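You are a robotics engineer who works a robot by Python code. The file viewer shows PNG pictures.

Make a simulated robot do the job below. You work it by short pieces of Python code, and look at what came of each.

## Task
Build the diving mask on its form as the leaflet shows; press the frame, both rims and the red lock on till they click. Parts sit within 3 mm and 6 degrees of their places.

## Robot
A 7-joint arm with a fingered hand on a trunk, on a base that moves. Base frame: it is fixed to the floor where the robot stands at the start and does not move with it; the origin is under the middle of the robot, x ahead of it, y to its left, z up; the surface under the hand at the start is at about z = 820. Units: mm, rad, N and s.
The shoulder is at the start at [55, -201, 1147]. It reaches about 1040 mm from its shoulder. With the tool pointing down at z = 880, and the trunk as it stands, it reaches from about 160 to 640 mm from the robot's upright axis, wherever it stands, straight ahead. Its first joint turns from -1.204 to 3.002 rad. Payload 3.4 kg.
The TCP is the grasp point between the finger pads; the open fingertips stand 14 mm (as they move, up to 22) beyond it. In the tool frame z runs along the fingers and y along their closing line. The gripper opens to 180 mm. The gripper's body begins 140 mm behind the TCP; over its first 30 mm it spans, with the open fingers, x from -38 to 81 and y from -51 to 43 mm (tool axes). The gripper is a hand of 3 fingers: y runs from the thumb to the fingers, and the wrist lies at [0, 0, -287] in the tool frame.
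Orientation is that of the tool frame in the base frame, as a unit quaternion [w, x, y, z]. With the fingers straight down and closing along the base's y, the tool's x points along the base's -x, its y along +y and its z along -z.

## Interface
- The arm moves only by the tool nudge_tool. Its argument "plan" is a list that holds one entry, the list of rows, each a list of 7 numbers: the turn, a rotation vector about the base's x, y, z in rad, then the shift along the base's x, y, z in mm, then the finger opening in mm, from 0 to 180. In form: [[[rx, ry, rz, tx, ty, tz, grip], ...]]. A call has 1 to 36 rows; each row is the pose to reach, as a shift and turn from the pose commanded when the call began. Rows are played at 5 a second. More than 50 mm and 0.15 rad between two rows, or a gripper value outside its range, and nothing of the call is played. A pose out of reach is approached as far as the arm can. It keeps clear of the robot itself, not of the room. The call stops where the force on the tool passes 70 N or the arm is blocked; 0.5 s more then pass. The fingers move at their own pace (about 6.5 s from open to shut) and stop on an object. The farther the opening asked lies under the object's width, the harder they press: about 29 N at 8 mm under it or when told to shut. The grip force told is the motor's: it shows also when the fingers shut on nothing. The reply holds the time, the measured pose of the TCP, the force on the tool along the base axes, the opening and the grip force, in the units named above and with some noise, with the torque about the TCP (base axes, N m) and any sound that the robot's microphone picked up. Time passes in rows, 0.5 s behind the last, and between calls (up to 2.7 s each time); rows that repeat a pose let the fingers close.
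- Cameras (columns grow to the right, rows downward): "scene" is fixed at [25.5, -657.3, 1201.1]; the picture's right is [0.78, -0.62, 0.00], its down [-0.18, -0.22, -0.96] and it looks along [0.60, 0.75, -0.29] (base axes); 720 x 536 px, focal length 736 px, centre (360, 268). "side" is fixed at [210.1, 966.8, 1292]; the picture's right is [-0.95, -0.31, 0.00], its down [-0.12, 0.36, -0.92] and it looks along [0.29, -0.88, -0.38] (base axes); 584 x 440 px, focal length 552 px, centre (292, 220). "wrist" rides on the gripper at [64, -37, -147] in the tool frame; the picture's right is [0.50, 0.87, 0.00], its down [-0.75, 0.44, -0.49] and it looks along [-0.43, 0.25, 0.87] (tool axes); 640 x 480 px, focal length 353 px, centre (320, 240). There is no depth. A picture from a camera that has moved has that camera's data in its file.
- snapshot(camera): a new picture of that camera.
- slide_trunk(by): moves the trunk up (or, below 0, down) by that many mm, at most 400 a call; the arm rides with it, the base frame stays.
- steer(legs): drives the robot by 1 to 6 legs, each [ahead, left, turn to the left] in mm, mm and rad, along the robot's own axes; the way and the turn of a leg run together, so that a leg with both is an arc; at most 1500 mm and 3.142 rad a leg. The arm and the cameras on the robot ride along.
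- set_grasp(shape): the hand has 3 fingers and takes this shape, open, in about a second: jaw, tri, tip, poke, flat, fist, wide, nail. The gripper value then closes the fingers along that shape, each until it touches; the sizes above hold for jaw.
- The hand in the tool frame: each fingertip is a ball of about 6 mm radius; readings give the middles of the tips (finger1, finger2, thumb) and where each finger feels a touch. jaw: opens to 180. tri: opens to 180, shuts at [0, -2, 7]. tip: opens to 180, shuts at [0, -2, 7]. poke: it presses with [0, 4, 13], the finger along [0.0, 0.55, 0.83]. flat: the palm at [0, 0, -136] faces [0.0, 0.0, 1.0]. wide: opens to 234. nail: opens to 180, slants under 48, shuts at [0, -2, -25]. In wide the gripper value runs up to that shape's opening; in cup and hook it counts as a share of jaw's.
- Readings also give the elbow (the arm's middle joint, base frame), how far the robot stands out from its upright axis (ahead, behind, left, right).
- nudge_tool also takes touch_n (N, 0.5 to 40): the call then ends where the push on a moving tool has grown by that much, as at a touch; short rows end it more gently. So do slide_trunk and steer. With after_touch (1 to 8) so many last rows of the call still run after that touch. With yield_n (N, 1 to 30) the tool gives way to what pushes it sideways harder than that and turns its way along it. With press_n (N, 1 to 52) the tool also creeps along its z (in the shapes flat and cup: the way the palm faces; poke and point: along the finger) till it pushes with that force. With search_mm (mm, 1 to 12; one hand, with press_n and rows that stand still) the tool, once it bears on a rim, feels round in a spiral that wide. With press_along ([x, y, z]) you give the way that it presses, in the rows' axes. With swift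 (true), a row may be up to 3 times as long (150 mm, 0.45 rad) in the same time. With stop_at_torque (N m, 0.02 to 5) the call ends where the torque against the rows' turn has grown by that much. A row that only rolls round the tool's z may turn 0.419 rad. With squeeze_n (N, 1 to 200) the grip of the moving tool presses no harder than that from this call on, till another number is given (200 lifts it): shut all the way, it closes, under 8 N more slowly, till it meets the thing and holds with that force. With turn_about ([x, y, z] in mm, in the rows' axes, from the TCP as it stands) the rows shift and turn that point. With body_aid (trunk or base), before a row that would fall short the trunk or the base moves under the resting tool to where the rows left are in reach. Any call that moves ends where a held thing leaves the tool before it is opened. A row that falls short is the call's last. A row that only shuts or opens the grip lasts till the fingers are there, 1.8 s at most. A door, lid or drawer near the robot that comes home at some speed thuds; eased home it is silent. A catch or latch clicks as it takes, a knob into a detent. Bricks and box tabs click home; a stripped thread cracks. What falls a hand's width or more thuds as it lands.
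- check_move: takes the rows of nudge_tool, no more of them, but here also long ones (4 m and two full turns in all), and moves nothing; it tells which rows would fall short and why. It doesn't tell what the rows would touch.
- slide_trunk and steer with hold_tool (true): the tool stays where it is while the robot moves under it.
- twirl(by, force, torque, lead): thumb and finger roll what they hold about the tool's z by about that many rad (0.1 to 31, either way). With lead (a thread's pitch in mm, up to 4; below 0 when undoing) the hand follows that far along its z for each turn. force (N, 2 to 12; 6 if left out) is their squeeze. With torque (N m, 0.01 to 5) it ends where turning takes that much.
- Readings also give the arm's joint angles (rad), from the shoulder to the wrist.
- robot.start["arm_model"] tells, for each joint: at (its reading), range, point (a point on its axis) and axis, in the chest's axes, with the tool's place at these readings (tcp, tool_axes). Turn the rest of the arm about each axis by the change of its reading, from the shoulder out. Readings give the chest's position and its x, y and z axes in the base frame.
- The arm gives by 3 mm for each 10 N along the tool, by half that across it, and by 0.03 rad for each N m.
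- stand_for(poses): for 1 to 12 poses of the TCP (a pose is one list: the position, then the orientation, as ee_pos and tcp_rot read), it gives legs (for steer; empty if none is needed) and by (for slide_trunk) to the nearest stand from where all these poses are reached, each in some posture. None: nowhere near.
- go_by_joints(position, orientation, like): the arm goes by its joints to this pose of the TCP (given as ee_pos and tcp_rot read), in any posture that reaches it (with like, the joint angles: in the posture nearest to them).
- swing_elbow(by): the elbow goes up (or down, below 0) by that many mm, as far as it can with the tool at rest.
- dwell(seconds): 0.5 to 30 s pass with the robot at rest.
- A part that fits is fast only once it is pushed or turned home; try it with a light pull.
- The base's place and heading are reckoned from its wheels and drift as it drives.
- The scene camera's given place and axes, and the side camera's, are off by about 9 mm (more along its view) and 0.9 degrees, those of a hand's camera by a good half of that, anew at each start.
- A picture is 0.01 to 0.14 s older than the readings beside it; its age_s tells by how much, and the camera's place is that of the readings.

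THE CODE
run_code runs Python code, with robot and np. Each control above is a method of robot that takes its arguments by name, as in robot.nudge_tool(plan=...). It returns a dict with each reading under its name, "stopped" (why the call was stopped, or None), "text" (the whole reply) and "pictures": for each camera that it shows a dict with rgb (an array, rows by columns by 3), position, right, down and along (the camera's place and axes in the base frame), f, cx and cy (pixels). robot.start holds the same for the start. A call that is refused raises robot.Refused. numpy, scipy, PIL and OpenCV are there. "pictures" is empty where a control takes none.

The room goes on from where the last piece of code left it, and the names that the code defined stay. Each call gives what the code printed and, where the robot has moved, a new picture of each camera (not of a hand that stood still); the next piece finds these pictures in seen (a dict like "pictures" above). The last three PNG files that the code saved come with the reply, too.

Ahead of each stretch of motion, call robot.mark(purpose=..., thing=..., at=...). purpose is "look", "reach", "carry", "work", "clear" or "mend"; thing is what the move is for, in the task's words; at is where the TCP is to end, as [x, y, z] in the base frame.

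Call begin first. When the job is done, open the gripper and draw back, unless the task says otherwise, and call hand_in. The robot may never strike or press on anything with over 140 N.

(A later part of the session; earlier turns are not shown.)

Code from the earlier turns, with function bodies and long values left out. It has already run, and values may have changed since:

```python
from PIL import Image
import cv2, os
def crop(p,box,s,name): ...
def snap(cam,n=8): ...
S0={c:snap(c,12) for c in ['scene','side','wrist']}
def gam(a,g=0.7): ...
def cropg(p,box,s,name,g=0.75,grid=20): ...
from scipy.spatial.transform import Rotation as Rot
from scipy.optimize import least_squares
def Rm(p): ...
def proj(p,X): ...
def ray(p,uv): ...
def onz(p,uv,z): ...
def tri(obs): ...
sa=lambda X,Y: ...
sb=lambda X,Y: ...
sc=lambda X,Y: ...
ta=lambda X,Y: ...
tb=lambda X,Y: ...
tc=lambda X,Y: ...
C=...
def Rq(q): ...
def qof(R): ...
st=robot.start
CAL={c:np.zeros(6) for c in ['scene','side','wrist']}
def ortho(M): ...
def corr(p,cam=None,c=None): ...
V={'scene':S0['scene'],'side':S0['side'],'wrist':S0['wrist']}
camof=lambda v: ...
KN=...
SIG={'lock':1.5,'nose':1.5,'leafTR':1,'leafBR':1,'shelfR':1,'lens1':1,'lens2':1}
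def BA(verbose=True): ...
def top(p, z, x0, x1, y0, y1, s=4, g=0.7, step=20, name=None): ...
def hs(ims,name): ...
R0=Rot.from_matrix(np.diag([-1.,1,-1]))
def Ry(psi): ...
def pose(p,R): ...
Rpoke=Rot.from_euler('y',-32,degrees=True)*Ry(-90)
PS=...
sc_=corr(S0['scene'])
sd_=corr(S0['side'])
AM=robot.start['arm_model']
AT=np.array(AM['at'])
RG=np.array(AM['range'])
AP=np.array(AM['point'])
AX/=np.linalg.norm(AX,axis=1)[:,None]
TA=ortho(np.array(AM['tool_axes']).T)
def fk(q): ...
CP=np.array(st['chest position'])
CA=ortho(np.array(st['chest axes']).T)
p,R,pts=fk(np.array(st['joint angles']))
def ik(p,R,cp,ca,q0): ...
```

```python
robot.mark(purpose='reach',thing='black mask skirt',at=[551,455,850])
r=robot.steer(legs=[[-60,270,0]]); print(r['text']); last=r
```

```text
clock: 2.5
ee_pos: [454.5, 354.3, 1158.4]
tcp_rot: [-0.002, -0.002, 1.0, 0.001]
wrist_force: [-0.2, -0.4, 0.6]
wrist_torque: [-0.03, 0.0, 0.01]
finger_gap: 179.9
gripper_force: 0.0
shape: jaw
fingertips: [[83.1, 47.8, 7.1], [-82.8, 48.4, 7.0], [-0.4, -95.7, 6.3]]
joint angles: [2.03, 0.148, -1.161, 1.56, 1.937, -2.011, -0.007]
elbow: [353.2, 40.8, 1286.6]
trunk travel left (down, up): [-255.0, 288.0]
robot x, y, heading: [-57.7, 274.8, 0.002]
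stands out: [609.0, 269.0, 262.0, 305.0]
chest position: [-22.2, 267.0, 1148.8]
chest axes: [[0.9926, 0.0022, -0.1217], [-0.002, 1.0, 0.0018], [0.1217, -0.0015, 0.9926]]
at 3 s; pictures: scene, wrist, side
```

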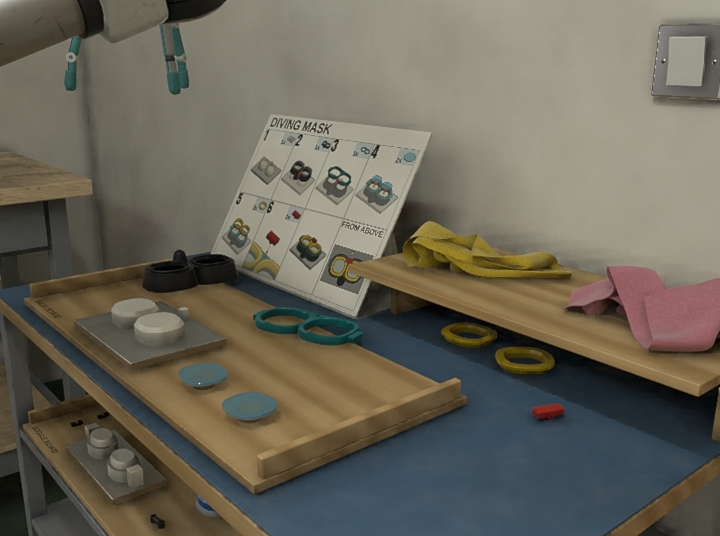

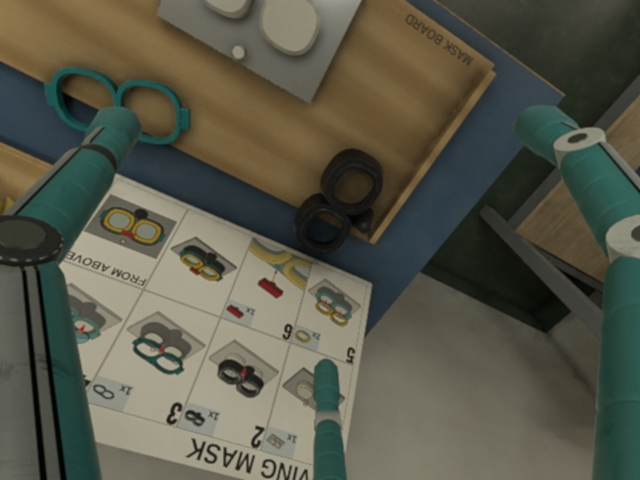

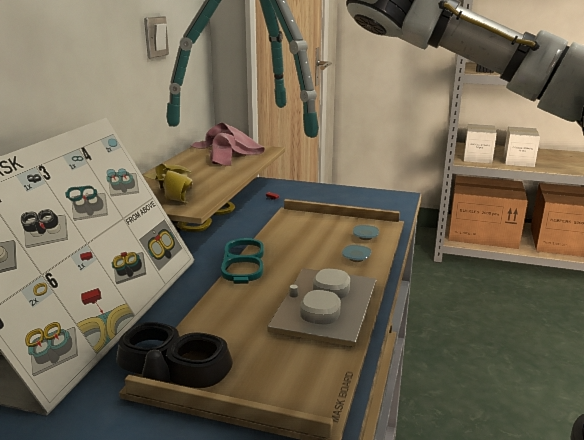

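```python
LOG={}
def keep(name,cams=('wrist','scene','side'),n=8):
    d={c:snap(c,n) for c in cams}; d['r']={k:v for k,v in last.items() if k!='pictures'}; LOG[name]=d; return d
keep('s1')
CMD=dict(p=np.array(last['ee_pos'],float),R=Rq(last['tcp_rot']),g=180.)
def psi_of(R):
    M=(R*R0.inv()).as_matrix(); return np.degrees(np.arctan2(M[1,0],M[0,0]))
def show(r):
    t=[l for l in r['text'].split('\n') if not l.startswith(('trunk travel','robot x','stands out','chest axes','shape'))]
    print('\n'.join(t)); R=Rq(r['tcp_rot']); print('psi %.2f'%psi_of(R),'z axis',np.round(R.apply([0,0,1])*1000)/1,'cmd',CMD['p'],'stopped:',r['stopped'])
def tips(r=None):
    r=r or last; return np.array(r['ee_pos'])+Rq(r['tcp_rot']).apply(r['fingertips'])
def rows_for(way,R=None,g=None,v=40,w=0.13,rspan=(0,1),gspan=None,rad=35,hold=0,ease=True,nmin=2):
    pts=[CMD['p']]+[np.array(a,float) for a in way]
    path=[pts[0]]
    for i in range(1,len(pts)-1):
        a,b,c=pts[i-1:i+2]; la,lc=np.linalg.norm(a-b),np.linalg.norm(c-b)
        ra,rc=min(rad,la*.5),min(rad,lc*.5)
        A=b+(a-b)/la*ra;B=b+(c-b)/lc*rc
        for t in np.linspace(0,1,15): path.append((1-t)**2*A+2*t*(1-t)*b+t*t*B)
    path.append(pts[-1]); path=np.array(path)
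    s=np.r_[0,np.cumsum(np.linalg.norm(np.diff(path,axis=0),axis=1))]; L=max(s[-1],1e-6)
    R=CMD['R'] if R is None else R; g=CMD['g'] if g is None else g
    rv=(R*CMD['R'].inv()).as_rotvec()
    for n in range(nmin,37):
        sp=np.ones(n)
        if ease: sp=np.minimum(1,np.minimum(np.arange(n)+.8,np.arange(n)[::-1]+.8)/2.5)
        u=np.cumsum(sp)/sp.sum()
        P_=np.stack([np.interp(u*L,s,path[:,k]) for k in range(3)],1)-CMD['p']
        f=np.clip((u-rspan[0])/(rspan[1]-rspan[0]),0,1)
        if np.max(np.diff(np.r_[0,u]))*L<=v and np.max(np.diff(np.r_[0,f]))*np.linalg.norm(rv)<=w: break
    G=np.full(n,float(g)) if gspan is None else CMD['g']+(g-CMD['g'])*np.clip((u-gspan[0])/(gspan[1]-gspan[0]),0,1)
    rows=np.c_[f[:,None]*rv,P_,G].tolist()
    return rows+[rows[-1]]*hold
def play(rows,quiet=False,**kw):
    global last
    r=robot.nudge_tool(plan=[rows],**kw); last=r
    if r['stopped']:
        CMD['p']=np.array(r['ee_pos'],float); CMD['R']=Rq(r['tcp_rot'])
    else:
        CMD['p']=CMD['p']+rows[-1][3:6]; CMD['R']=Rot.from_rotvec(rows[-1][:3])*CMD['R']
    CMD['g']=rows[-1][6]
    if not quiet: show(r)
    return r
rows=rows_for([[551,455,1000],[551,455,915]],Ry(-2.5),104,v=35,rad=60,hold=1)
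print(len(rows),robot.check_move(plan=[rows])['text'])
play(rows); keep('s2');
```

```text
12 every row is in reach
fingertips at the last pose, as now bent (base frame): [[469.0, 509.0, 909.0], [635.0, 501.0, 910.0], [546.0, 361.0, 910.0]]
clock: 5.9
ee_pos: [549.0, 457.6, 917.1]
tcp_rot: [-0.002, 0.019, 1.0, 0.0]
wrist_force: [0.4, -0.6, -0.5]
wrist_torque: [-0.03, 0.02, 0.01]
finger_gap: 105.1
gripper_force: 0.0
fingertips: [[49.8, 29.6, 7.6], [-50.3, 28.9, 7.8], [0.0, -58.3, 8.5]]
joint angles: [1.836, -0.087, -1.604, 1.262, 1.723, -1.573, -0.183]
elbow: [370.0, 133.9, 1201.0]
joints allow a turn about the tool's z of: [3.491, -2.793]
chest position: [-21.9, 267.5, 1149.1]
psi -2.18 z axis [   -4.     0. -1000.] cmd [551. 455. 915.] stopped: None
at 6 s; pictures: scene, wrist, side
```

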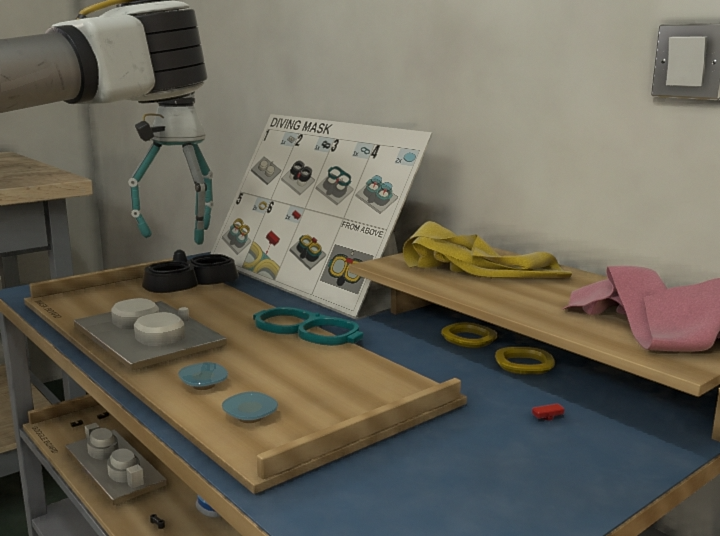

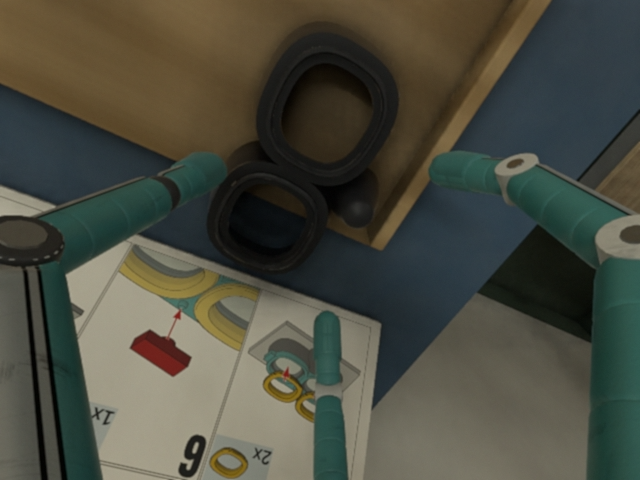

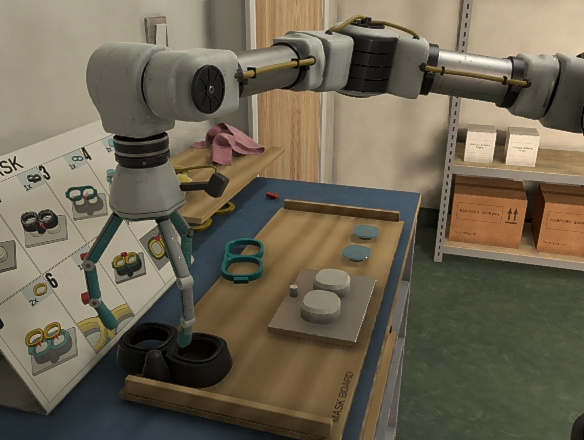

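```python
cropg(LOG['s2']['wrist'],(120,0,520,440),3,'a.png',g=0.5)
cropg(LOG['s1']['wrist'],(100,0,520,340),3.2,'b.png',g=0.55)
cropg(LOG['s2']['side'],(60,180,260,400),5,'c.png',g=0.6,grid=10)
for k in ['s1','s2']:
    for c in ['wrist','scene','side']: print(k,c,proj(corr(LOG[k][c]),tips(LOG[k]['r'])).ravel())
print(LOG['s2']['wrist']['position'],last['pictures']['wrist']['position'] if last['pictures'] else None, seen['wrist']['position'])
for i in range(4): print(robot.snapshot(camera='wrist')['pictures']['wrist']['position'])
```

```text
s1 wrist [530.05 119.81 324.46 367.85 118.69 122.33]
s1 scene [ 68.35  85.71 180.5   83.78 171.56  88.97]
s1 side [312.79 130.96 175.85 121.29 282.2  102.64]
s2 wrist [443.21 166.34 324.98 318.15 210.43 163.89]
s2 scene [145.31 232.54 201.6  225.23 196.03 239.85]
s2 side [184.11 341.53 113.64 325.24 185.29 298.73]
[ 483.8  423.2 1064.1] None [ 483.8  423.2 1064.1]
[ 483.8  423.2 1064.1]
[ 483.8  423.2 1064.1]
[ 483.8  423.2 1064.1]
[ 483.8  423.2 1064.1]
at 6 s; pictures: a.png, b.png, c.png
```

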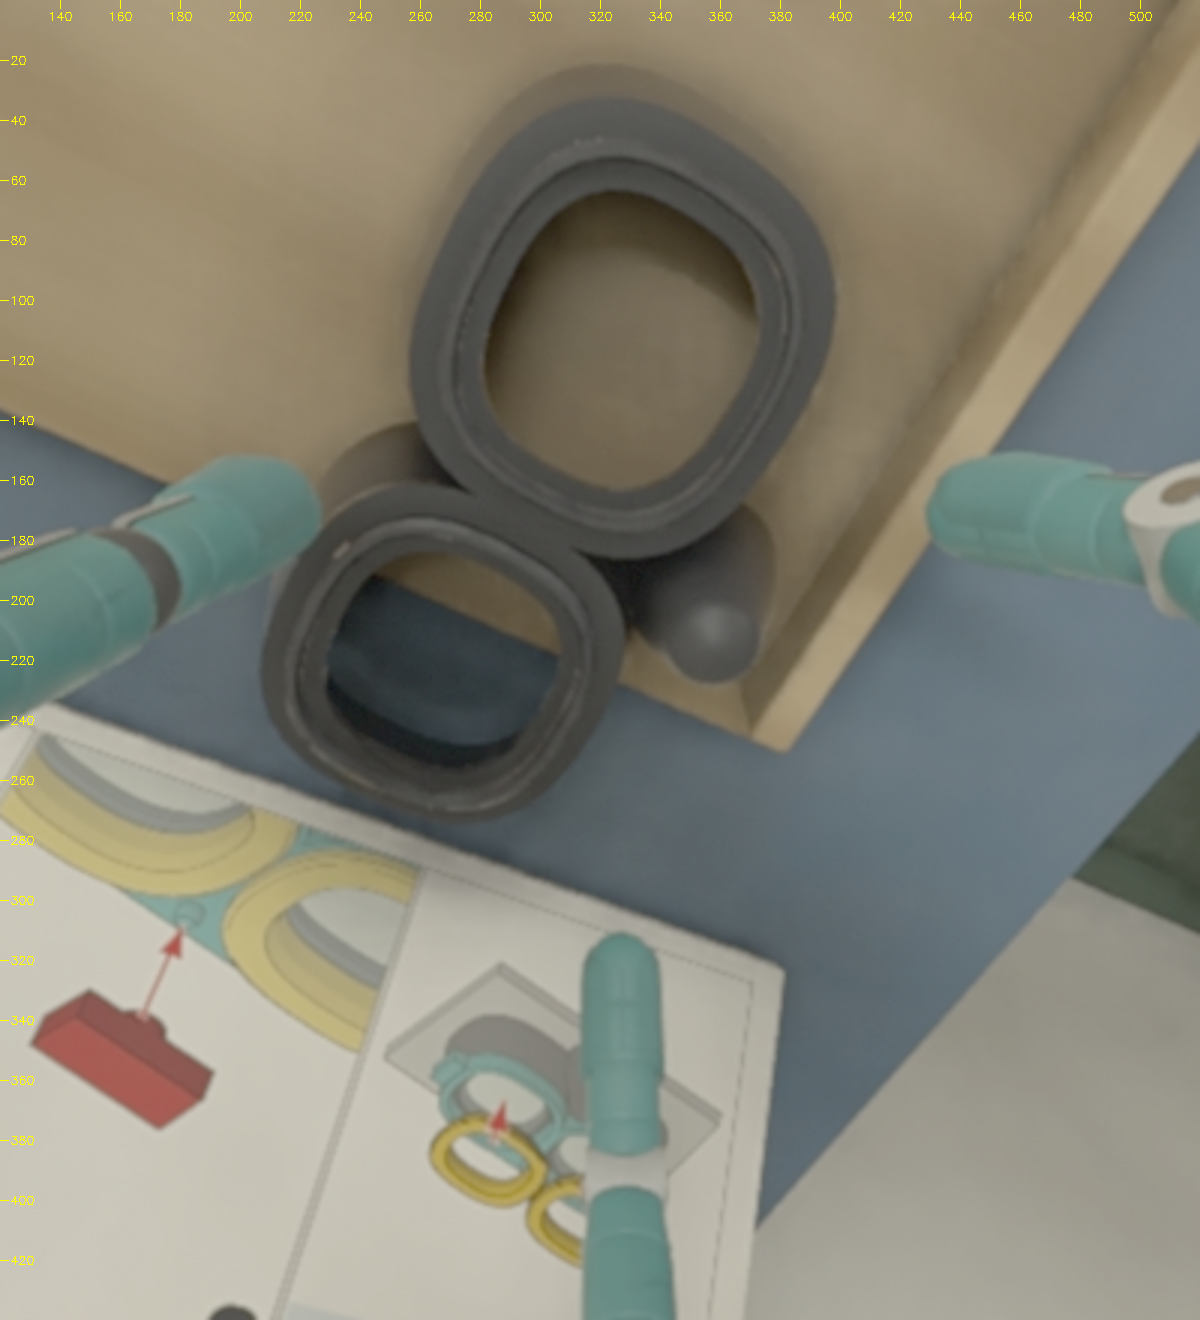

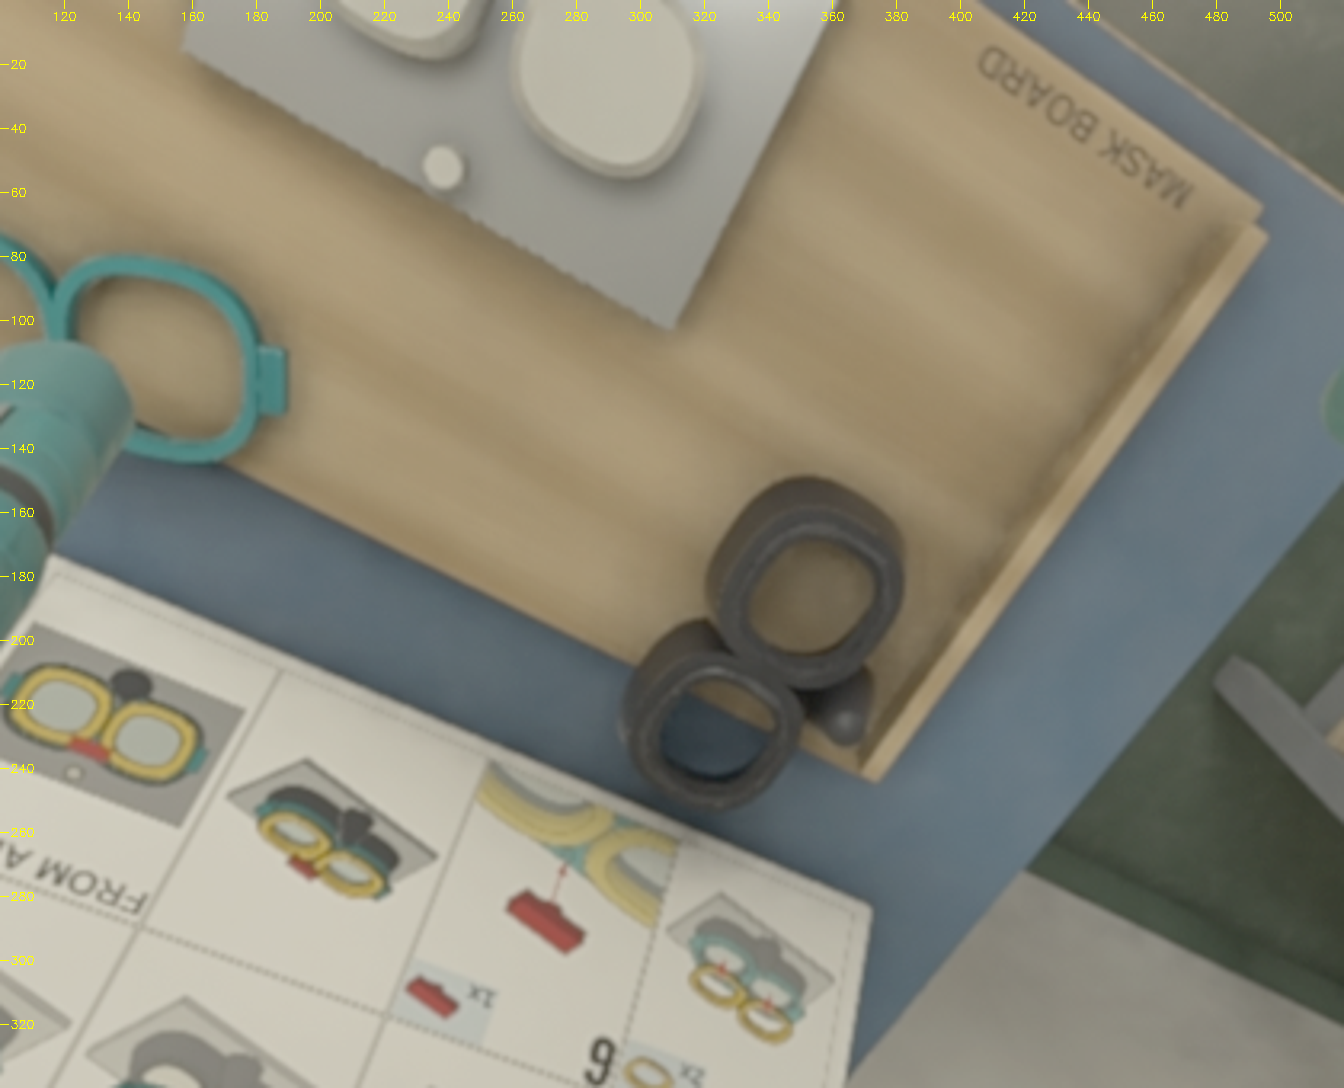

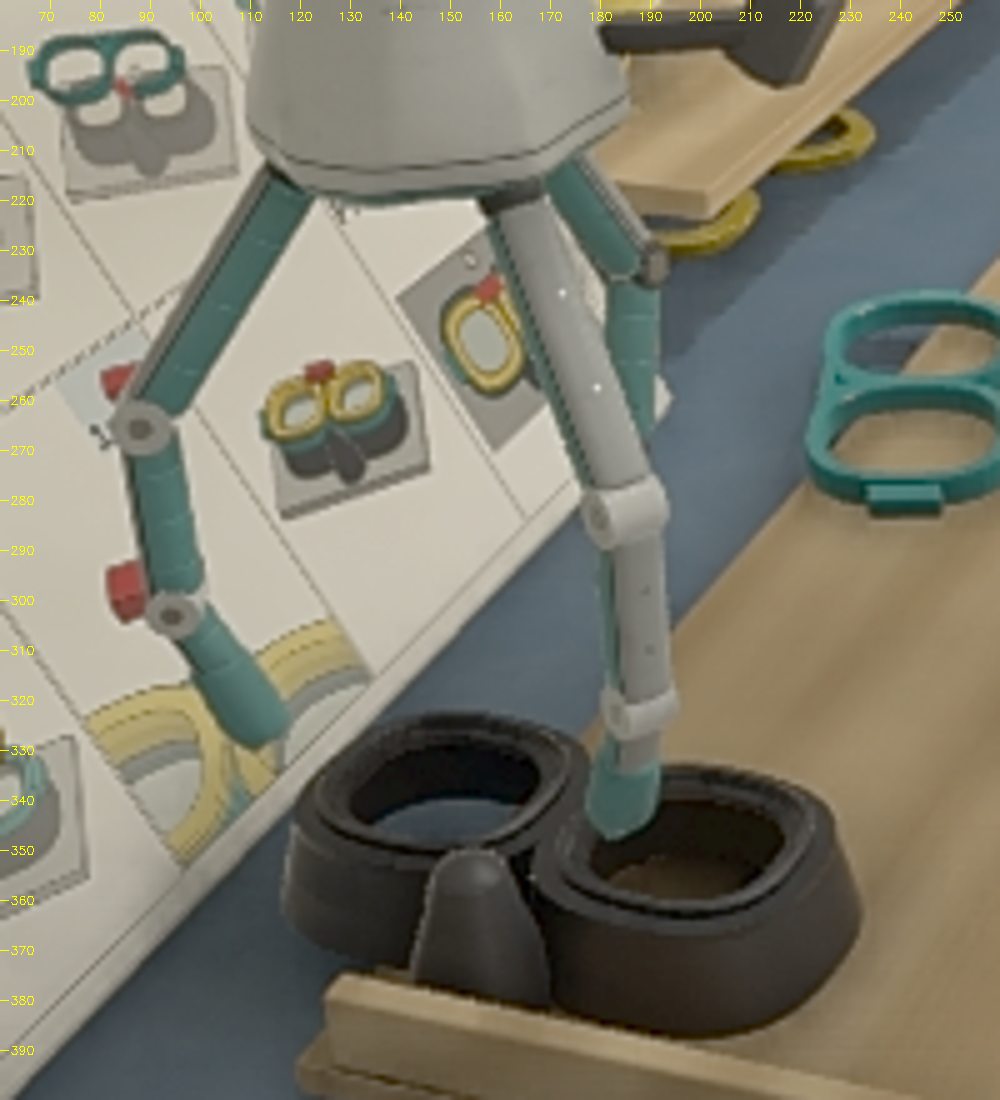

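```python
V['s1']=LOG['s1']['wrist'];V['s2']=LOG['s2']['wrist']
a2=lambda X,Y:(120+X/3,Y/3); a1=lambda X,Y:(100+X/3.2,Y/3.2)
C['pl_fr']['s1']=a1(182,50); C['pl_fl']['s1']=a1(673,333); C['peg']['s1']=a1(442,168); C['leafBR']['s1']=a1(52,553)
C['railL']=dict(s1=a1(877,783),s2=a2(787,753),side=(105+179/9,310+627/9),wrist=sc(1001,1007))
C['leafBL']=dict(s1=a1(873,908),s2=a2(785,971),side=(190/4,110+1212/4),wrist=(550-132/4,480-640/4))
C['arrow6']=dict(s1=a1(562,872),s2=a2(175,944),side=(407/4,110+806/4),wrist=(550-429/4,480-668/4))
C['arrow5']=dict(s1=a1(722,968),s2=a2(499,1121))
C['nose'].update(s1=a1(846,724),s2=a2(712,638)); SIG['nose']=2.5; SIG['arrow6']=1; SIG['arrow5']=1; SIG['leafBL']=1
t2=tips(LOG['s2']['r']); t1=tips(LOG['s1']['r'])
KN=[('side',t2[0],(184.0,341.5),1.2),('side',t2[1],(112.3,324.5),1.2),('scene',t2[0],(146,233),1.2),
    ('s2',t2[0],(441,168),3),('s2',t2[1],(327,321),2),('s2',t2[2],(213,166),3),
    ('s1',t1[0],(528,122),4),('s1',t1[1],(326.5,368),2.5),('s1',t1[2],(122,123),4)]+[(a,b,c,2.5) for a,b,c,d in KN[:6]]
def corr(p,cam=None,c=None,e=None):
    if p.get('done'): return p
    if cam is None: cam={720:'scene',584:'side',640:'wrist'}[p['rgb'].shape[1]]
    if c is None: c=CAL[cam]
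    R=ortho(Rm(p)); q=dict(p)
    q['position']=p['position']+c[:3]@R
    R2=Rot.from_rotvec(c[3:]/1000).as_matrix().T@R
    if e is None: e=p.get('e')
    if e is not None:
        q['position']=q['position']+e[:3]; R2=R2@Rot.from_rotvec(e[3:]/1000).as_matrix().T
    q['right'],q['down'],q['along']=R2; q['done']=True
    return q
ZK={}
def BA(verbose=True):
    names=[k for k in C if len(C[k])>1]
    X0=np.array([tri([(corr(V[v]),uv) for v,uv in C[k].items()]) for k in names])
    cams=['scene','side','wrist']; wv=[v for v in V if camof(v)=='wrist']; n=len(names)
    def res(x):
        cal={c:x[6*i:6*i+6] for i,c in enumerate(cams)}; X=x[18:18+3*n].reshape(-1,3); E=dict(zip(wv,x[18+3*n:].reshape(-1,6)))
        W={v:corr(V[v],c=cal[camof(v)],e=E.get(v)) for v in V}
        r=[cal['scene']/[5,5,8,9,9,9],cal['side']/[5,5,8,9,9,9],cal['wrist']/[3,3,4,5,5,5]]
        for v in wv: r.append(E[v]/([3,3,.5,1.2,1.2,4] if v=='wrist' else [.4,.4,.4,1.2,1.2,1.2]))
        for k,Xk in zip(names,X):
            for v,uv in C[k].items(): r.append((proj(W[v],Xk)-uv)/SIG.get(k,0.6))
            if k in ZK: r.append([(Xk[2]-ZK[k][0])/ZK[k][1]])
        for v,Xk,uv,s in KN: r.append((proj(W[v],Xk)-uv)/s)
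        z=np.array([X[names.index(k),2] for k in ['pl_nr','pl_nl','pl_fr','pl_fl']]); r.append((z-z.mean())/0.3)
        return np.concatenate(r)
    s=least_squares(res,np.concatenate([CAL[c] for c in cams]+[X0.ravel(),np.zeros(6*len(wv))]),loss='soft_l1')
    cov=np.linalg.inv(s.jac.T@s.jac); sd=np.sqrt(np.diag(cov))
    for i,c in enumerate(cams): CAL[c]=s.x[6*i:6*i+6]; print(c,CAL[c],sd[6*i:6*i+6])
    for v,e in zip(wv,s.x[18+3*n:].reshape(-1,6)): V[v]['e']=e; print(v,e)
    PT={k:s.x[18+3*i:21+3*i] for i,k in enumerate(names)}
    if verbose:
        for i,k in enumerate(names): print(k,PT[k],sd[18+3*i:21+3*i],' '.join('%s%s'%(v,(proj(corr(V[v]),PT[k])-uv).round(1)) for v,uv in C[k].items()))
        print([(v,(proj(corr(V[v]),Xk)-uv).round(1).tolist()) for v,Xk,uv,s_ in KN])
    return PT
PT=BA()
hs([top(p,859,455,645,370,510,4,g=0.45,step=10) for p in [V['s2'],V['side']]],'a.png')
```

```text
scene [ 2.94 -4.07  5.13  0.99  5.51 -6.84] [3.62 3.69 4.29 3.56 3.48 3.45]
side [-0.37 -1.31 -5.86 -4.78  0.23 -2.37] [2.86 2.62 2.9  2.89 3.42 3.58]
wrist [-4.11 -4.76  2.69  2.37  2.12  0.91] [0.86 0.87 1.16 2.76 2.6  3.03]
wrist [-1.11  2.72 -0.16  0.27  0.47  1.69]
s1 [ 0.03  0.04  0.11  0.1  -0.31  0.06]
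s2 [-0.02 -0.13 -0.05 -0.33  0.04 -0.19]
pl_nr [327.03 143.87 842.28] [1.45 2.25 1.34] scene[-0.3 -0.1] side[-0.3 -0.8]
pl_nl [323.35 333.56 842.41] [1.11 1.32 1.31] scene[-0.1  0.2] side[-0.1  0. ] wrist[-0.  0.]
pl_fr [456.53 147.77 842.4 ] [1.17 1.13 1.31] scene[ 0.1 -0.1] side[0.2 0.1] wrist[-0.3 -0. ] s1[ 0.3 -0. ]
pl_fl [451.87 337.2  842.38] [1.   1.03 1.3 ] scene[ 0.4 -0.1] side[-0.4  0.3] wrist[ 0.7 -0.3] s1[-0.3 -0.2]
peg [442.82 241.4  859.49] [1.01 0.97 1.33] scene[0.1 0.1] side[0.1 0. ] wrist[0.2 0.2] s1[-0.1 -0.1]
bossR [389.77 201.63 868.27] [1.17 1.27 1.39] scene[-0.3 -0.1] side[0.6 0. ] wrist[-0.3  0.3]
hole [600.3  144.85 843.04] [1.48 1.46 1.75] scene[-0.  0.] wrist[-0.  0.]
leafBR [670.99 146.97 823.39] [1.74 1.63 2.  ] scene[-0.6  0. ] side[-0.6  0.7] wrist[ 0.3 -0.3] s1[-1.6  0.3]
leafTR [ 820.24  154.49 1085.59] [2.68 2.02 1.68] scene[-0.7 -0.4] side[-1.2 -0.3] wrist[-0.4 -0.7]
shelfL [651.94 140.76 908.91] [1.41 1.37 1.38] scene[-0.1  0.1] side[0.4 0. ] wrist[-0.1  0.4]
shelfR [ 664.62 -368.62  909.05] [3.39 3.05 2.46] scene[ 0.1 -0.1] side[0.2 0.4]
railR [ 588.1  -143.83  853.78] [1.81 1.94 1.73] scene[ 0.1 -0. ] side[ 0.  -0.1] wrist[ 0.2 -0.1]
lock [ 646.95 -219.76  829.93] [2.53 2.48 2.39] scene[ 0.2 -0.2] side[-0.4 -0. ] wrist[ 0.3 -0.4]
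lens1 [378.62  60.17 845.51] [1.77 2.6  1.86] scene[ 0. -0.] side[0.1 0.1]
lens2 [380.83 -40.19 845.52] [1.98 2.75 2.02] scene[ 0. -0.] side[0.1 0. ]
nose [549.27 477.77 872.44] [1.61 1.65 2.72] scene[-0.7  0.3] side[1.1 0.7] wrist[0.2 1. ] s1[-0.1  1.3] s2[-0.4 -0.2]
railL [572.76 513.84 853.17] [0.91 0.92 1.3 ] s1[0.3 0.1] s2[-0.2 -0.1] side[-0.2 -0.1] wrist[ 0.2 -0.1]
leafBL [647.92 566.95 825.41] [1.39 1.25 1.63] s1[-0.1  0.4] s2[0.1 0.1] side[0.2 0. ] wrist[-0.1 -0.4]
arrow6 [679.93 408.13 865.9 ] [1.54 0.98 1.6 ] s1[ 0.3 -0.2] s2[-0.3  0.2] side[-0.2  0.2] wrist[ 0.1 -0.4]
arrow5 [681.31 495.18 881.91] [5.8  2.57 5.58] s1[0.4 0.3] s2[-0.2 -0.1]
[('side', [-0.1, -1.0]), ('side', [1.6, -0.3]), ('scene', [1.0, 0.0]), ('s2', [3.4, 1.1]), ('s2', [-0.3, -2.0]), ('s2', [0.7, 0.6]), ('s1', [2.1, 0.8]), ('s1', [-0.8, -0.4]), ('s1', [0.7, 2.0]), ('scene', [2.4, 0.9]), ('scene', [0.6, 0.8]), ('scene', [0.9, 1.2]), ('side', [-0.3, -0.0]), ('side', [0.9, 0.1]), ('side', [-0.1, -0.0])]
at 6 s; pictures: a.png
```

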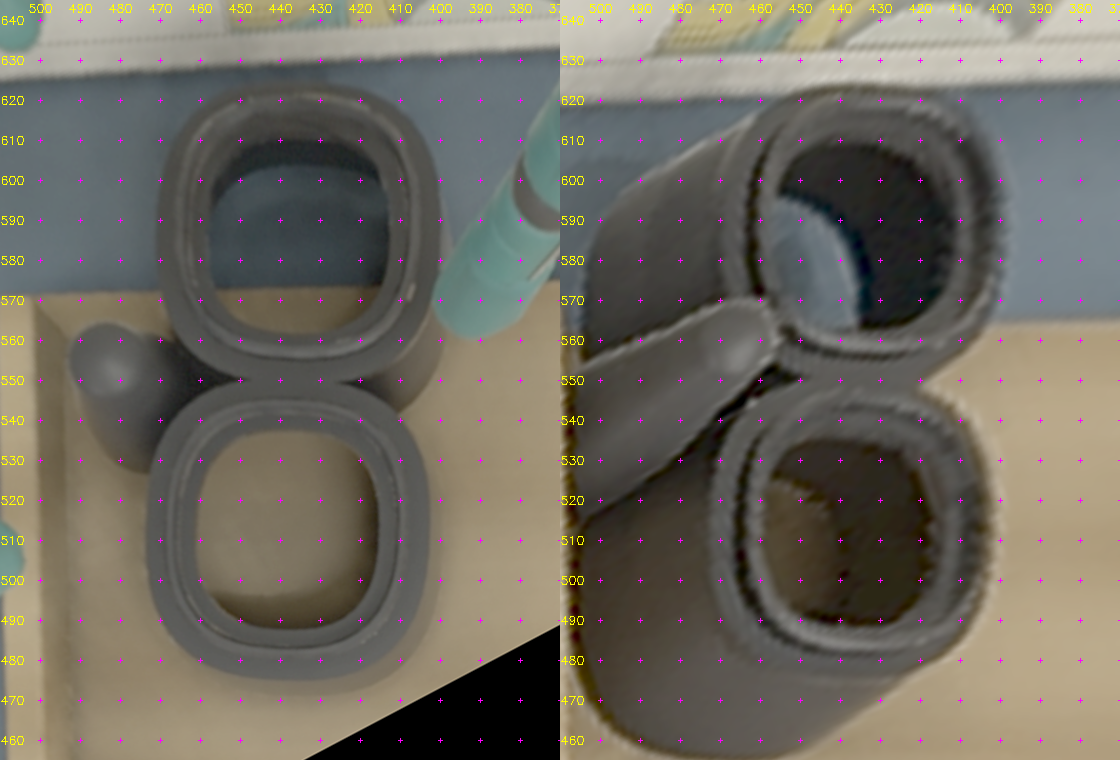

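```python
def sync():
    CMD['p']=np.array(last['ee_pos'],float); CMD['R']=Rq(last['tcp_rot'])
def grip(g,n=1,**kw): return play([[0,0,0,0,0,0,g]]*n,**kw)
sync()
play(rows_for([[550.1,455.2,855]],Ry(-2.1),104,v=20))
if not last['stopped'] and abs(last['wrist_force'][2])<2.5:
    grip(70,2,squeeze_n=10)
keep('s3');
```

```text
clock: 7.5
ee_pos: [552.1, 454.1, 855.6]
tcp_rot: [0.002, 0.024, 1.0, -0.002]
wrist_force: [0.1, 0.2, 1.5]
wrist_torque: [-0.01, -0.02, 0.01]
finger_gap: 105.1
gripper_force: 0.1
fingertips: [[49.8, 29.6, 7.6], [-50.3, 28.9, 7.8], [0.0, -58.3, 8.5]]
joint angles: [1.747, -0.08, -1.655, 1.279, 1.644, -1.506, -0.168]
elbow: [374.9, 129.3, 1166.0]
joints allow a turn about the tool's z of: [3.142, -2.793]
chest position: [-21.8, 267.5, 1149.1]
psi -2.75 z axis [    4.    -4. -1000.] cmd [550.1 455.2 855. ] stopped: None
clock: 9.2
ee_pos: [552.1, 454.0, 856.1]
tcp_rot: [0.002, 0.024, 1.0, -0.002]
wrist_force: [-1.0, 0.1, -0.3]
mean force: [-0.03, -0.36, 0.33]
wrist_torque: [0.0, -0.05, 0.0]
finger_gap: 71.8
gripper_force: 7.4
fingertips: [[28.2, 18.1, 6.4], [-34.2, 25.9, 7.3], [-0.1, -46.8, 7.1]]
touch: [[26.6, 14.7, 8.9], [-34.5, 22.8, 10.3], [-2.2, -42.7, 8.1]]
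joint angles: [1.747, -0.08, -1.655, 1.281, 1.642, -1.506, -0.166]
elbow: [375.8, 128.0, 1166.2]
joints allow a turn about the tool's z of: [3.142, -2.793]
chest position: [-21.9, 267.4, 1149.1]
psi -2.75 z axis [    4.    -4. -1000.] cmd [550.1 455.2 855. ] stopped: None
at 9 s; pictures: scene, wrist, side
```

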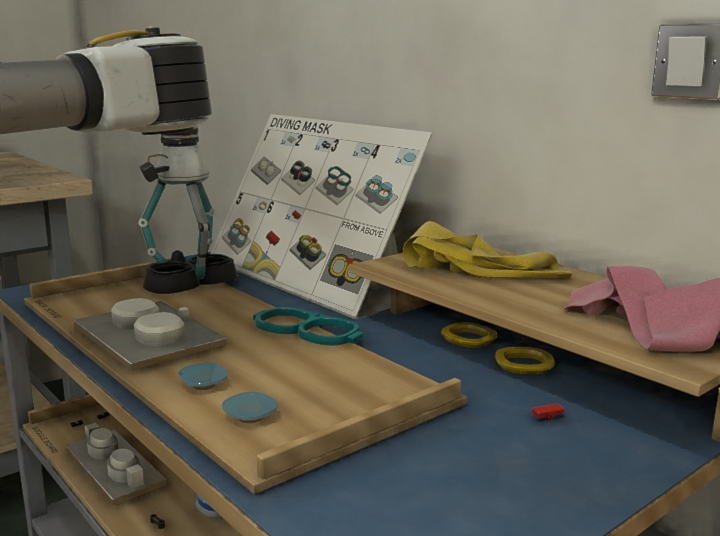

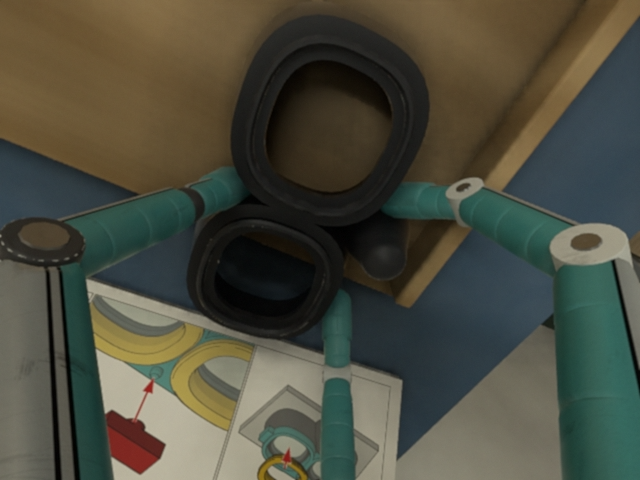

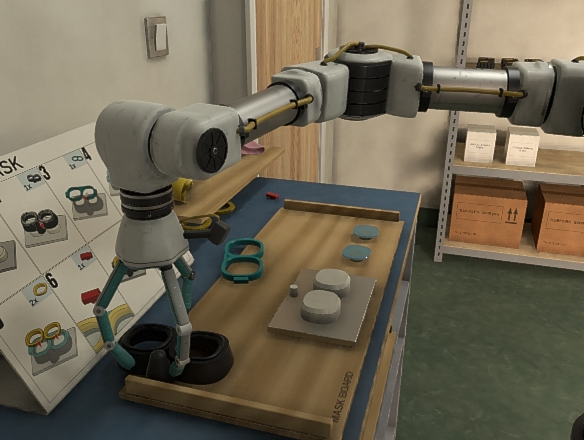

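```python
from scipy.ndimage import map_coordinates, gaussian_filter
def sup(a,b,n,t):
    c,s=np.cos(t),np.sin(t); r=((np.abs(c)/a)**n+(np.abs(s)/b)**n)**(-1/n); return r*c,r*s
def curve(x,y,z,yaw,a,b,n=2.6,u0=0,t=None,tilt=(0,0),dz=0):
    t=np.radians(np.arange(0,360,4.) if t is None else t); u,v=sup(a,b,n,t)
    Pn=np.c_[u+u0,v,np.zeros_like(u)+dz]
    return (Rot.from_rotvec(np.radians([tilt[0],tilt[1],0]))*Rot.from_euler('z',yaw,degrees=True)).apply(Pn)+[x,y,z]
def overlay(p,curves,s=4,name=None,g=0.55,pad=25,box=None,pts=None):
    q=corr(p); U=[proj(q,c) for c in curves]; A=np.vstack(U)
    H,W_=p['rgb'].shape[:2]
    if box is None: box=(int(max(0,A[:,0].min()-pad)),int(max(0,A[:,1].min()-pad)),int(min(W_,A[:,0].max()+pad)),int(min(H,A[:,1].max()+pad)))
    im=Image.fromarray(gam(p['rgb'],g)).crop(box); im=np.array(im.resize((int(im.width*s),int(im.height*s)),Image.BICUBIC))
    cols=[(255,0,0),(255,255,0),(0,255,255),(255,0,255),(0,255,0),(255,255,255)]
    for i,u in enumerate(U):
        for a in u: cv2.circle(im,(int((a[0]-box[0])*s),int((a[1]-box[1])*s)),1,cols[i%6],-1)
    if pts is not None:
        for a in pts: cv2.circle(im,(int((a[0]-box[0])*s),int((a[1]-box[1])*s)),1,(0,0,255),-1)
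    if name: Image.fromarray(im).save(name)
    return im
def stack(ims,name):
    H=max(i.shape[0] for i in ims); hs([np.pad(i,((0,H-i.shape[0]),(0,4),(0,0))) for i in ims],name)
def edges(p,cv,rng=4,feat=None,sign=0,thr=1.5):
    q=corr(p); U=proj(q,cv); T=np.gradient(U,axis=0); T/=np.linalg.norm(T,axis=1)[:,None]+1e-9; N=np.c_[-T[:,1],T[:,0]]  # outward for ccw seen from above
    img=gam(p['rgb'],0.6).astype(float) if feat is None else feat(p['rgb'].astype(float))[...,None]
    d=np.arange(-rng,rng+.01,.25); S=U[:,None]+d[None,:,None]*N[:,None]-.5
    pr=np.stack([map_coordinates(gaussian_filter(img[...,k],.6),[S[...,1],S[...,0]],order=3,mode='nearest') for k in range(img.shape[2])],-1)
    gr=np.gradient(pr,axis=1)*4
    m=np.linalg.norm(gr,axis=-1) if sign==0 else sign*gr.mean(-1)
    j=m.argmax(1); ok=(j>0)&(j<len(d)-1)&(m.max(1)>thr)&(U[:,0]>2)&(U[:,1]>2)&(U[:,0]<img.shape[1]-2)&(U[:,1]<img.shape[0]-2)
    return U+d[j][:,None]*N,N,ok
def fit(model,x0,free,rngs=(5,3,2),quiet=False,sig=None):
    # model(x) -> list of (picture, curve, kwargs)
    x=dict(x0)
    for rg in rngs:
        E=[edges(p,c,rg,**kw) for p,c,kw in model(x)]; Q=[corr(p) for p,c,kw in model(x)]
        def res(v):
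            y=dict(x);y.update(zip(free,v))
            return np.concatenate([(((proj(q,c)-e)*N).sum(1))[ok] for q,(p,c,kw),(e,N,ok) in zip(Q,model(y),E)]+[[(y[k]-x0[k])/s_ for k,s_ in (sig or {}).items()]])
        s=least_squares(res,[x[k] for k in free],loss='cauchy',f_scale=max(.5,rg/4)); x.update(zip(free,s.x))
    if not quiet: print({k:round(float(v),2) for k,v in x.items()},'n',len(s.fun),'med',np.median(np.abs(s.fun)).round(2))
    return x
def m_sk(views,outer=()):
    def f(x):
        tl=(x.get('tx',0),x.get('ty',0))
        L=[(p,curve(x['x'],x['y'],x['z'],x['yaw'],x['a'],x['b'],x['n'],s*x['d'],tilt=tl),{}) for p in views for s in (-1,1)]
        L+=[(p,curve(x['x'],x['y'],x['z'],x['yaw'],x['A'],x['B'],x['N'],s*x['d'],t=np.arange(-130,130,4)+(0 if s>0 else 180),tilt=tl),{}) for p in outer for s in (-1,1)]
        return L
    return f
M=m_sk([V['s2'],V['side'],V['s1']],[V['s2']])
SK=fit(M,dict(x=549.4,y=436.6,z=858,yaw=-2.1,a=24.7,b=22.7,n=2.6,d=37,A=37.5,B=35.3,N=2.6),['x','y','z','yaw','a','b','n','d','A','B','N'],rngs=(3,2,1.5))
M3=m_sk([LOG['s3']['wrist'],LOG['s3']['side']],[LOG['s3']['wrist']])
SK3=fit(M3,dict(SK,x=549,y=431,yaw=3,tx=0,ty=0),['x','y','yaw'],rngs=(10,6,3))
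SK3=fit(M3,SK3,['x','y','yaw','z','tx','ty'],rngs=(4,3,2))
stack([overlay(V['s2'],[c for p,c,k in M(SK) if p is V['s2']],3),overlay(LOG['s3']['wrist'],[c for p,c,k in M3(SK3) if p is LOG['s3']['wrist']],2.5)],'a.png')
def m_boss(views): return lambda x:[(p,curve(x['x'],x['y'],x['z'],x['yaw'],x['a'],x['b'],x['n'],s*x['d']),dict(sign=-1)) for p in views for s in (-1,1)]
MB=m_boss([V['wrist'],V['s1'],V['side'],V['scene']])
BO=fit(MB,dict(x=389.5,y=240,z=868,yaw=91.3,a=28,b=26,n=2.6,d=37),['x','y','z','yaw','a','b','n','d'],rngs=(2.5,2,1.5))
stack([overlay(V[v],[c for p,c,k in MB(BO) if p is V[v]],3.5,pad=10) for v in ['wrist','s1','side','scene']],'b.png')
```

```text
{'x': 549.93, 'y': 436.88, 'z': 857.01, 'yaw': -2.04, 'a': 24.83, 'b': 22.94, 'n': 2.59, 'd': 37.33, 'A': 37.82, 'B': 35.9, 'N': 2.61} n 570 med 0.26
{'x': 548.66, 'y': 435.1, 'z': 857.01, 'yaw': 3.71, 'a': 24.83, 'b': 22.94, 'n': 2.59, 'd': 37.33, 'A': 37.82, 'B': 35.9, 'N': 2.61, 'tx': 0.0, 'ty': 0.0} n 446 med 0.51
{'x': 548.68, 'y': 435.18, 'z': 858.31, 'yaw': 3.79, 'a': 24.83, 'b': 22.94, 'n': 2.59, 'd': 37.33, 'A': 37.82, 'B': 35.9, 'N': 2.61, 'tx': -0.42, 'ty': -0.61} n 443 med 0.46
{'x': 388.73, 'y': 240.61, 'z': 866.62, 'yaw': 91.31, 'a': 27.23, 'b': 26.42, 'n': 2.47, 'd': 36.86} n 527 med 0.24
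at 9 s; pictures: a.png, b.png
```

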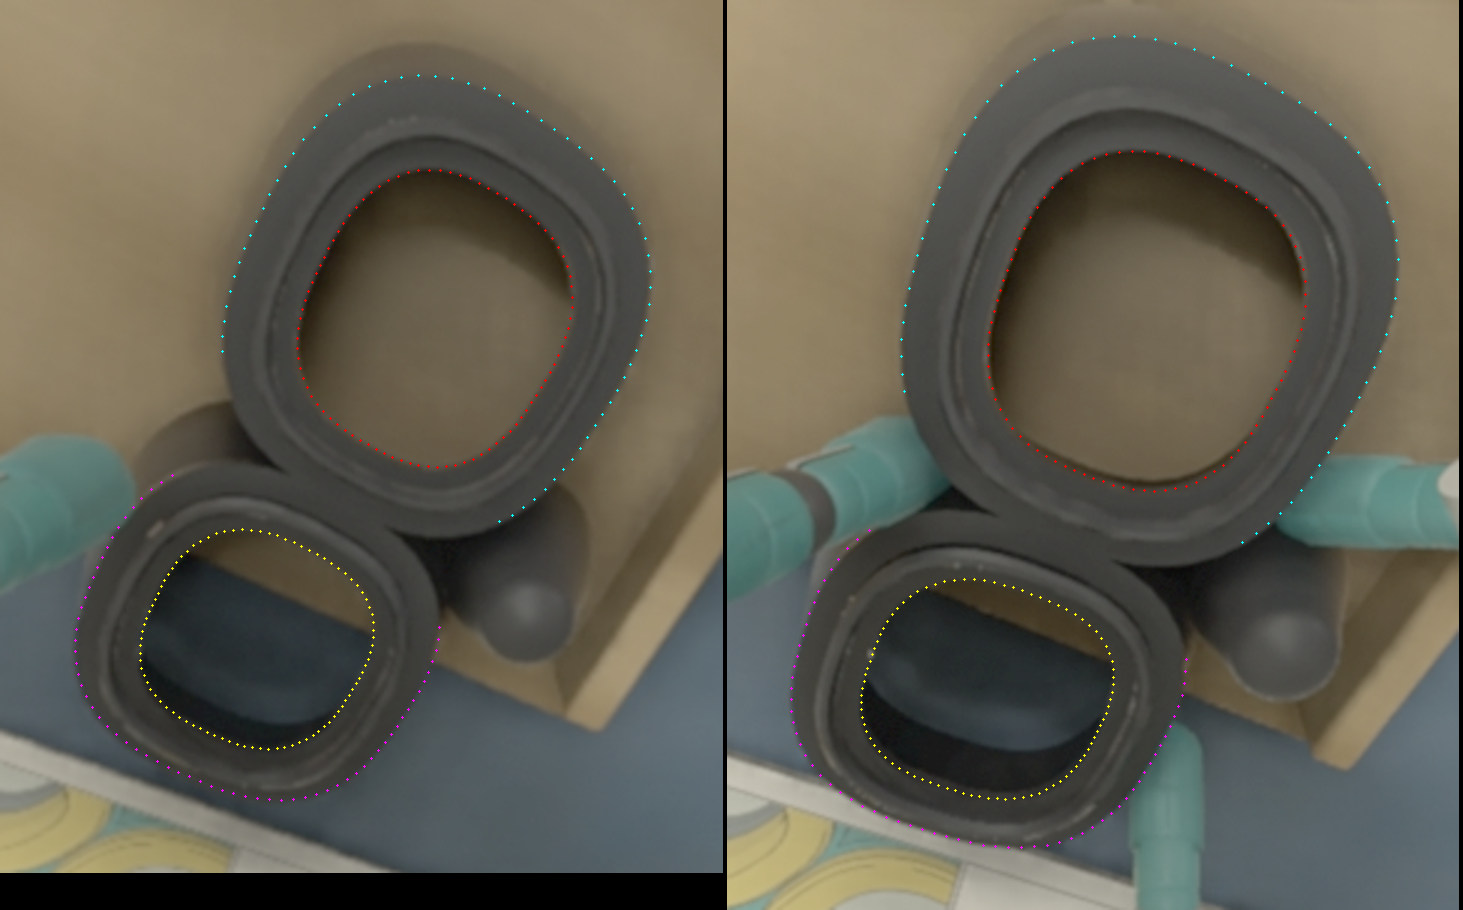

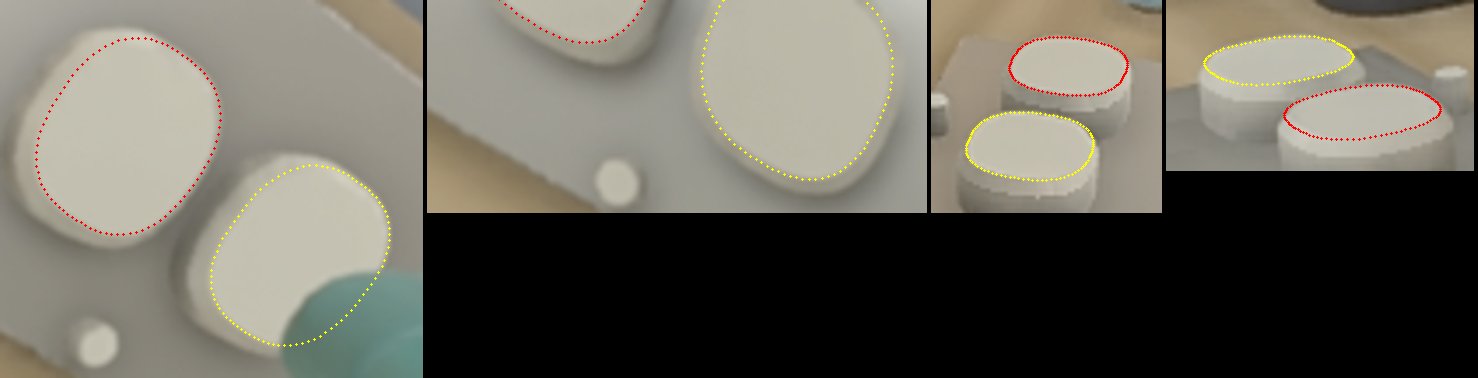

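```python
def inhand(x,r=None):
    r=r or last; R=Rq(r['tcp_rot']); return R.inv().apply(np.array([x['x'],x['y'],x['z']])-r['ee_pos']), x['yaw']-psi_of(R)
off,dyaw=inhand(SK3); print(off,dyaw)
FC=np.array([389.3,240.5]); FY=91.3
Rt=Ry(FY-dyaw); pt=np.r_[FC,858.3+52]-Rt.apply(off); print(pt)
CMD['p']=np.array([552.1,452.8,852.9]); CMD['R']=Ry(-2.42)
robot.mark(purpose='carry',thing='black mask skirt',at=[float(pt[0]),float(pt[1]),866.])
rows=rows_for([[552,452,930],[pt[0],pt[1],930],pt],Rt,66,v=30,rspan=(0.17,0.92),rad=40,hold=1)
print(len(rows),robot.check_move(plan=[rows])['text'])
play(rows); keep('s4');
```

```text
[  2.5  -18.97  -2.14] 6.536845038521742
[370.63 244.73 908.16]
19 every row is in reach
fingertips at the last pose, as now bent (base frame): [[349.0, 220.0, 904.0], [347.0, 283.0, 903.0], [416.0, 242.0, 903.0]]
clock: 13.3
ee_pos: [370.3, 245.1, 909.5]
tcp_rot: [0.001, -0.674, 0.739, 0.002]
wrist_force: [-0.2, 0.3, -1.1]
wrist_torque: [0.02, 0.04, 0.03]
finger_gap: 72.0
gripper_force: 10.3
fingertips: [[26.5, 16.9, 5.9], [-34.2, 23.7, 6.8], [-0.1, -46.8, 7.1]]
touch: [[28.9, 14.7, 9.5], [-35.7, 20.9, 10.5], [-2.1, -43.9, 8.4]]
joint angles: [1.796, 0.59, -1.508, 2.33, 1.716, -1.595, -1.304]
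elbow: [330.0, -117.1, 1184.6]
joints allow a turn about the tool's z of: [4.363, -1.571]
chest position: [-22.0, 264.5, 1148.4]
psi 84.73 z axis [   -1.     4. -1000.] cmd [370.63 244.73 908.16] stopped: None
at 13 s; pictures: scene, wrist, side
```

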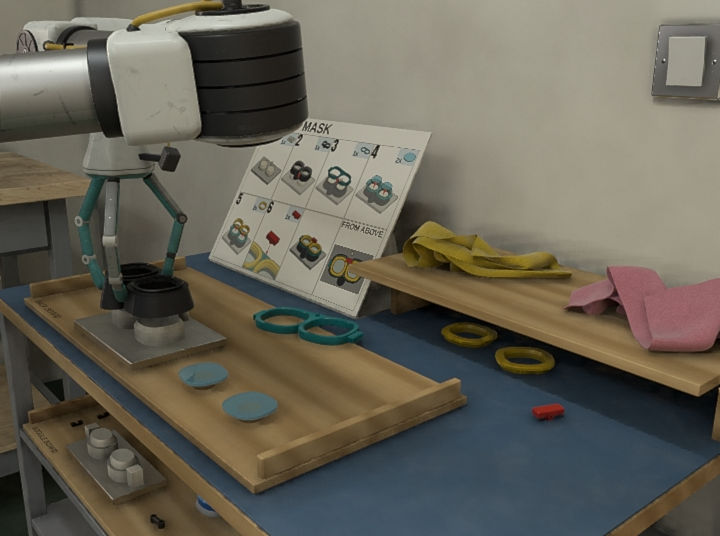

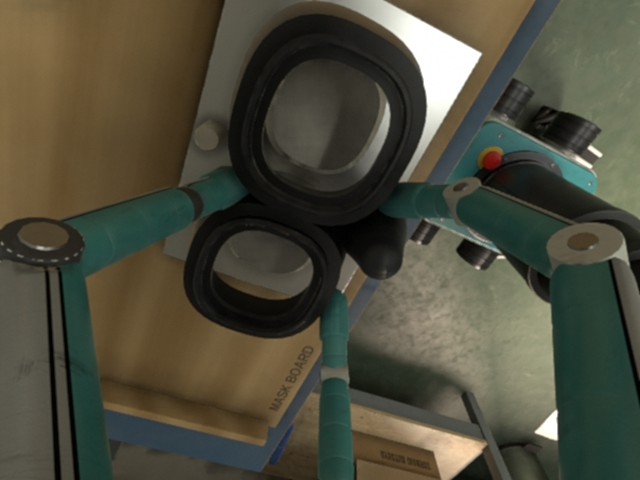

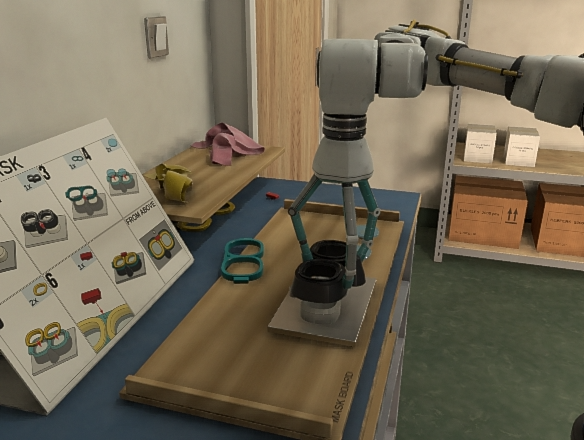

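```python
L=LOG['s4']; w=L['wrist']
M4=m_sk([w,L['side'],L['scene']],[w])
SK4=fit(M4,dict(SK,x=389.5,y=241,z=911,yaw=91.3,tx=0,ty=0),['x','y','yaw','z','tx','ty'],rngs=(5,3,2))
for k in ['pl_nr','pl_nl','pl_fr','pl_fl','peg']: print(k,proj(corr(w),PT[k]))
cropg(w,(140,0,500,350),3.5,'a.png',g=0.6)
bc=[curve(BO['x'],BO['y'],BO['z'],BO['yaw'],27.8,26,2.6,s*37) for s in (-1,1)]
stack([overlay(L[v],[c for p,c,k in M4(SK4) if p is L[v]]+bc,s,pad=30) for v,s in [('wrist',2.5),('side',5),('scene',5)]],'b.png')
```

```text
{'x': 390.14, 'y': 240.34, 'z': 912.47, 'yaw': 90.71, 'a': 24.83, 'b': 22.94, 'n': 2.59, 'd': 37.33, 'A': 37.82, 'B': 35.9, 'N': 2.61, 'tx': 0.21, 'ty': 2.66} n 573 med 0.71
pl_nr [480.66  49.9 ]
pl_nl [330.37 307.63]
pl_fr [241.7  -77.62]
pl_fl [161.27 251.51]
peg [204.35 135.8 ]
at 13 s; pictures: a.png, b.png
```

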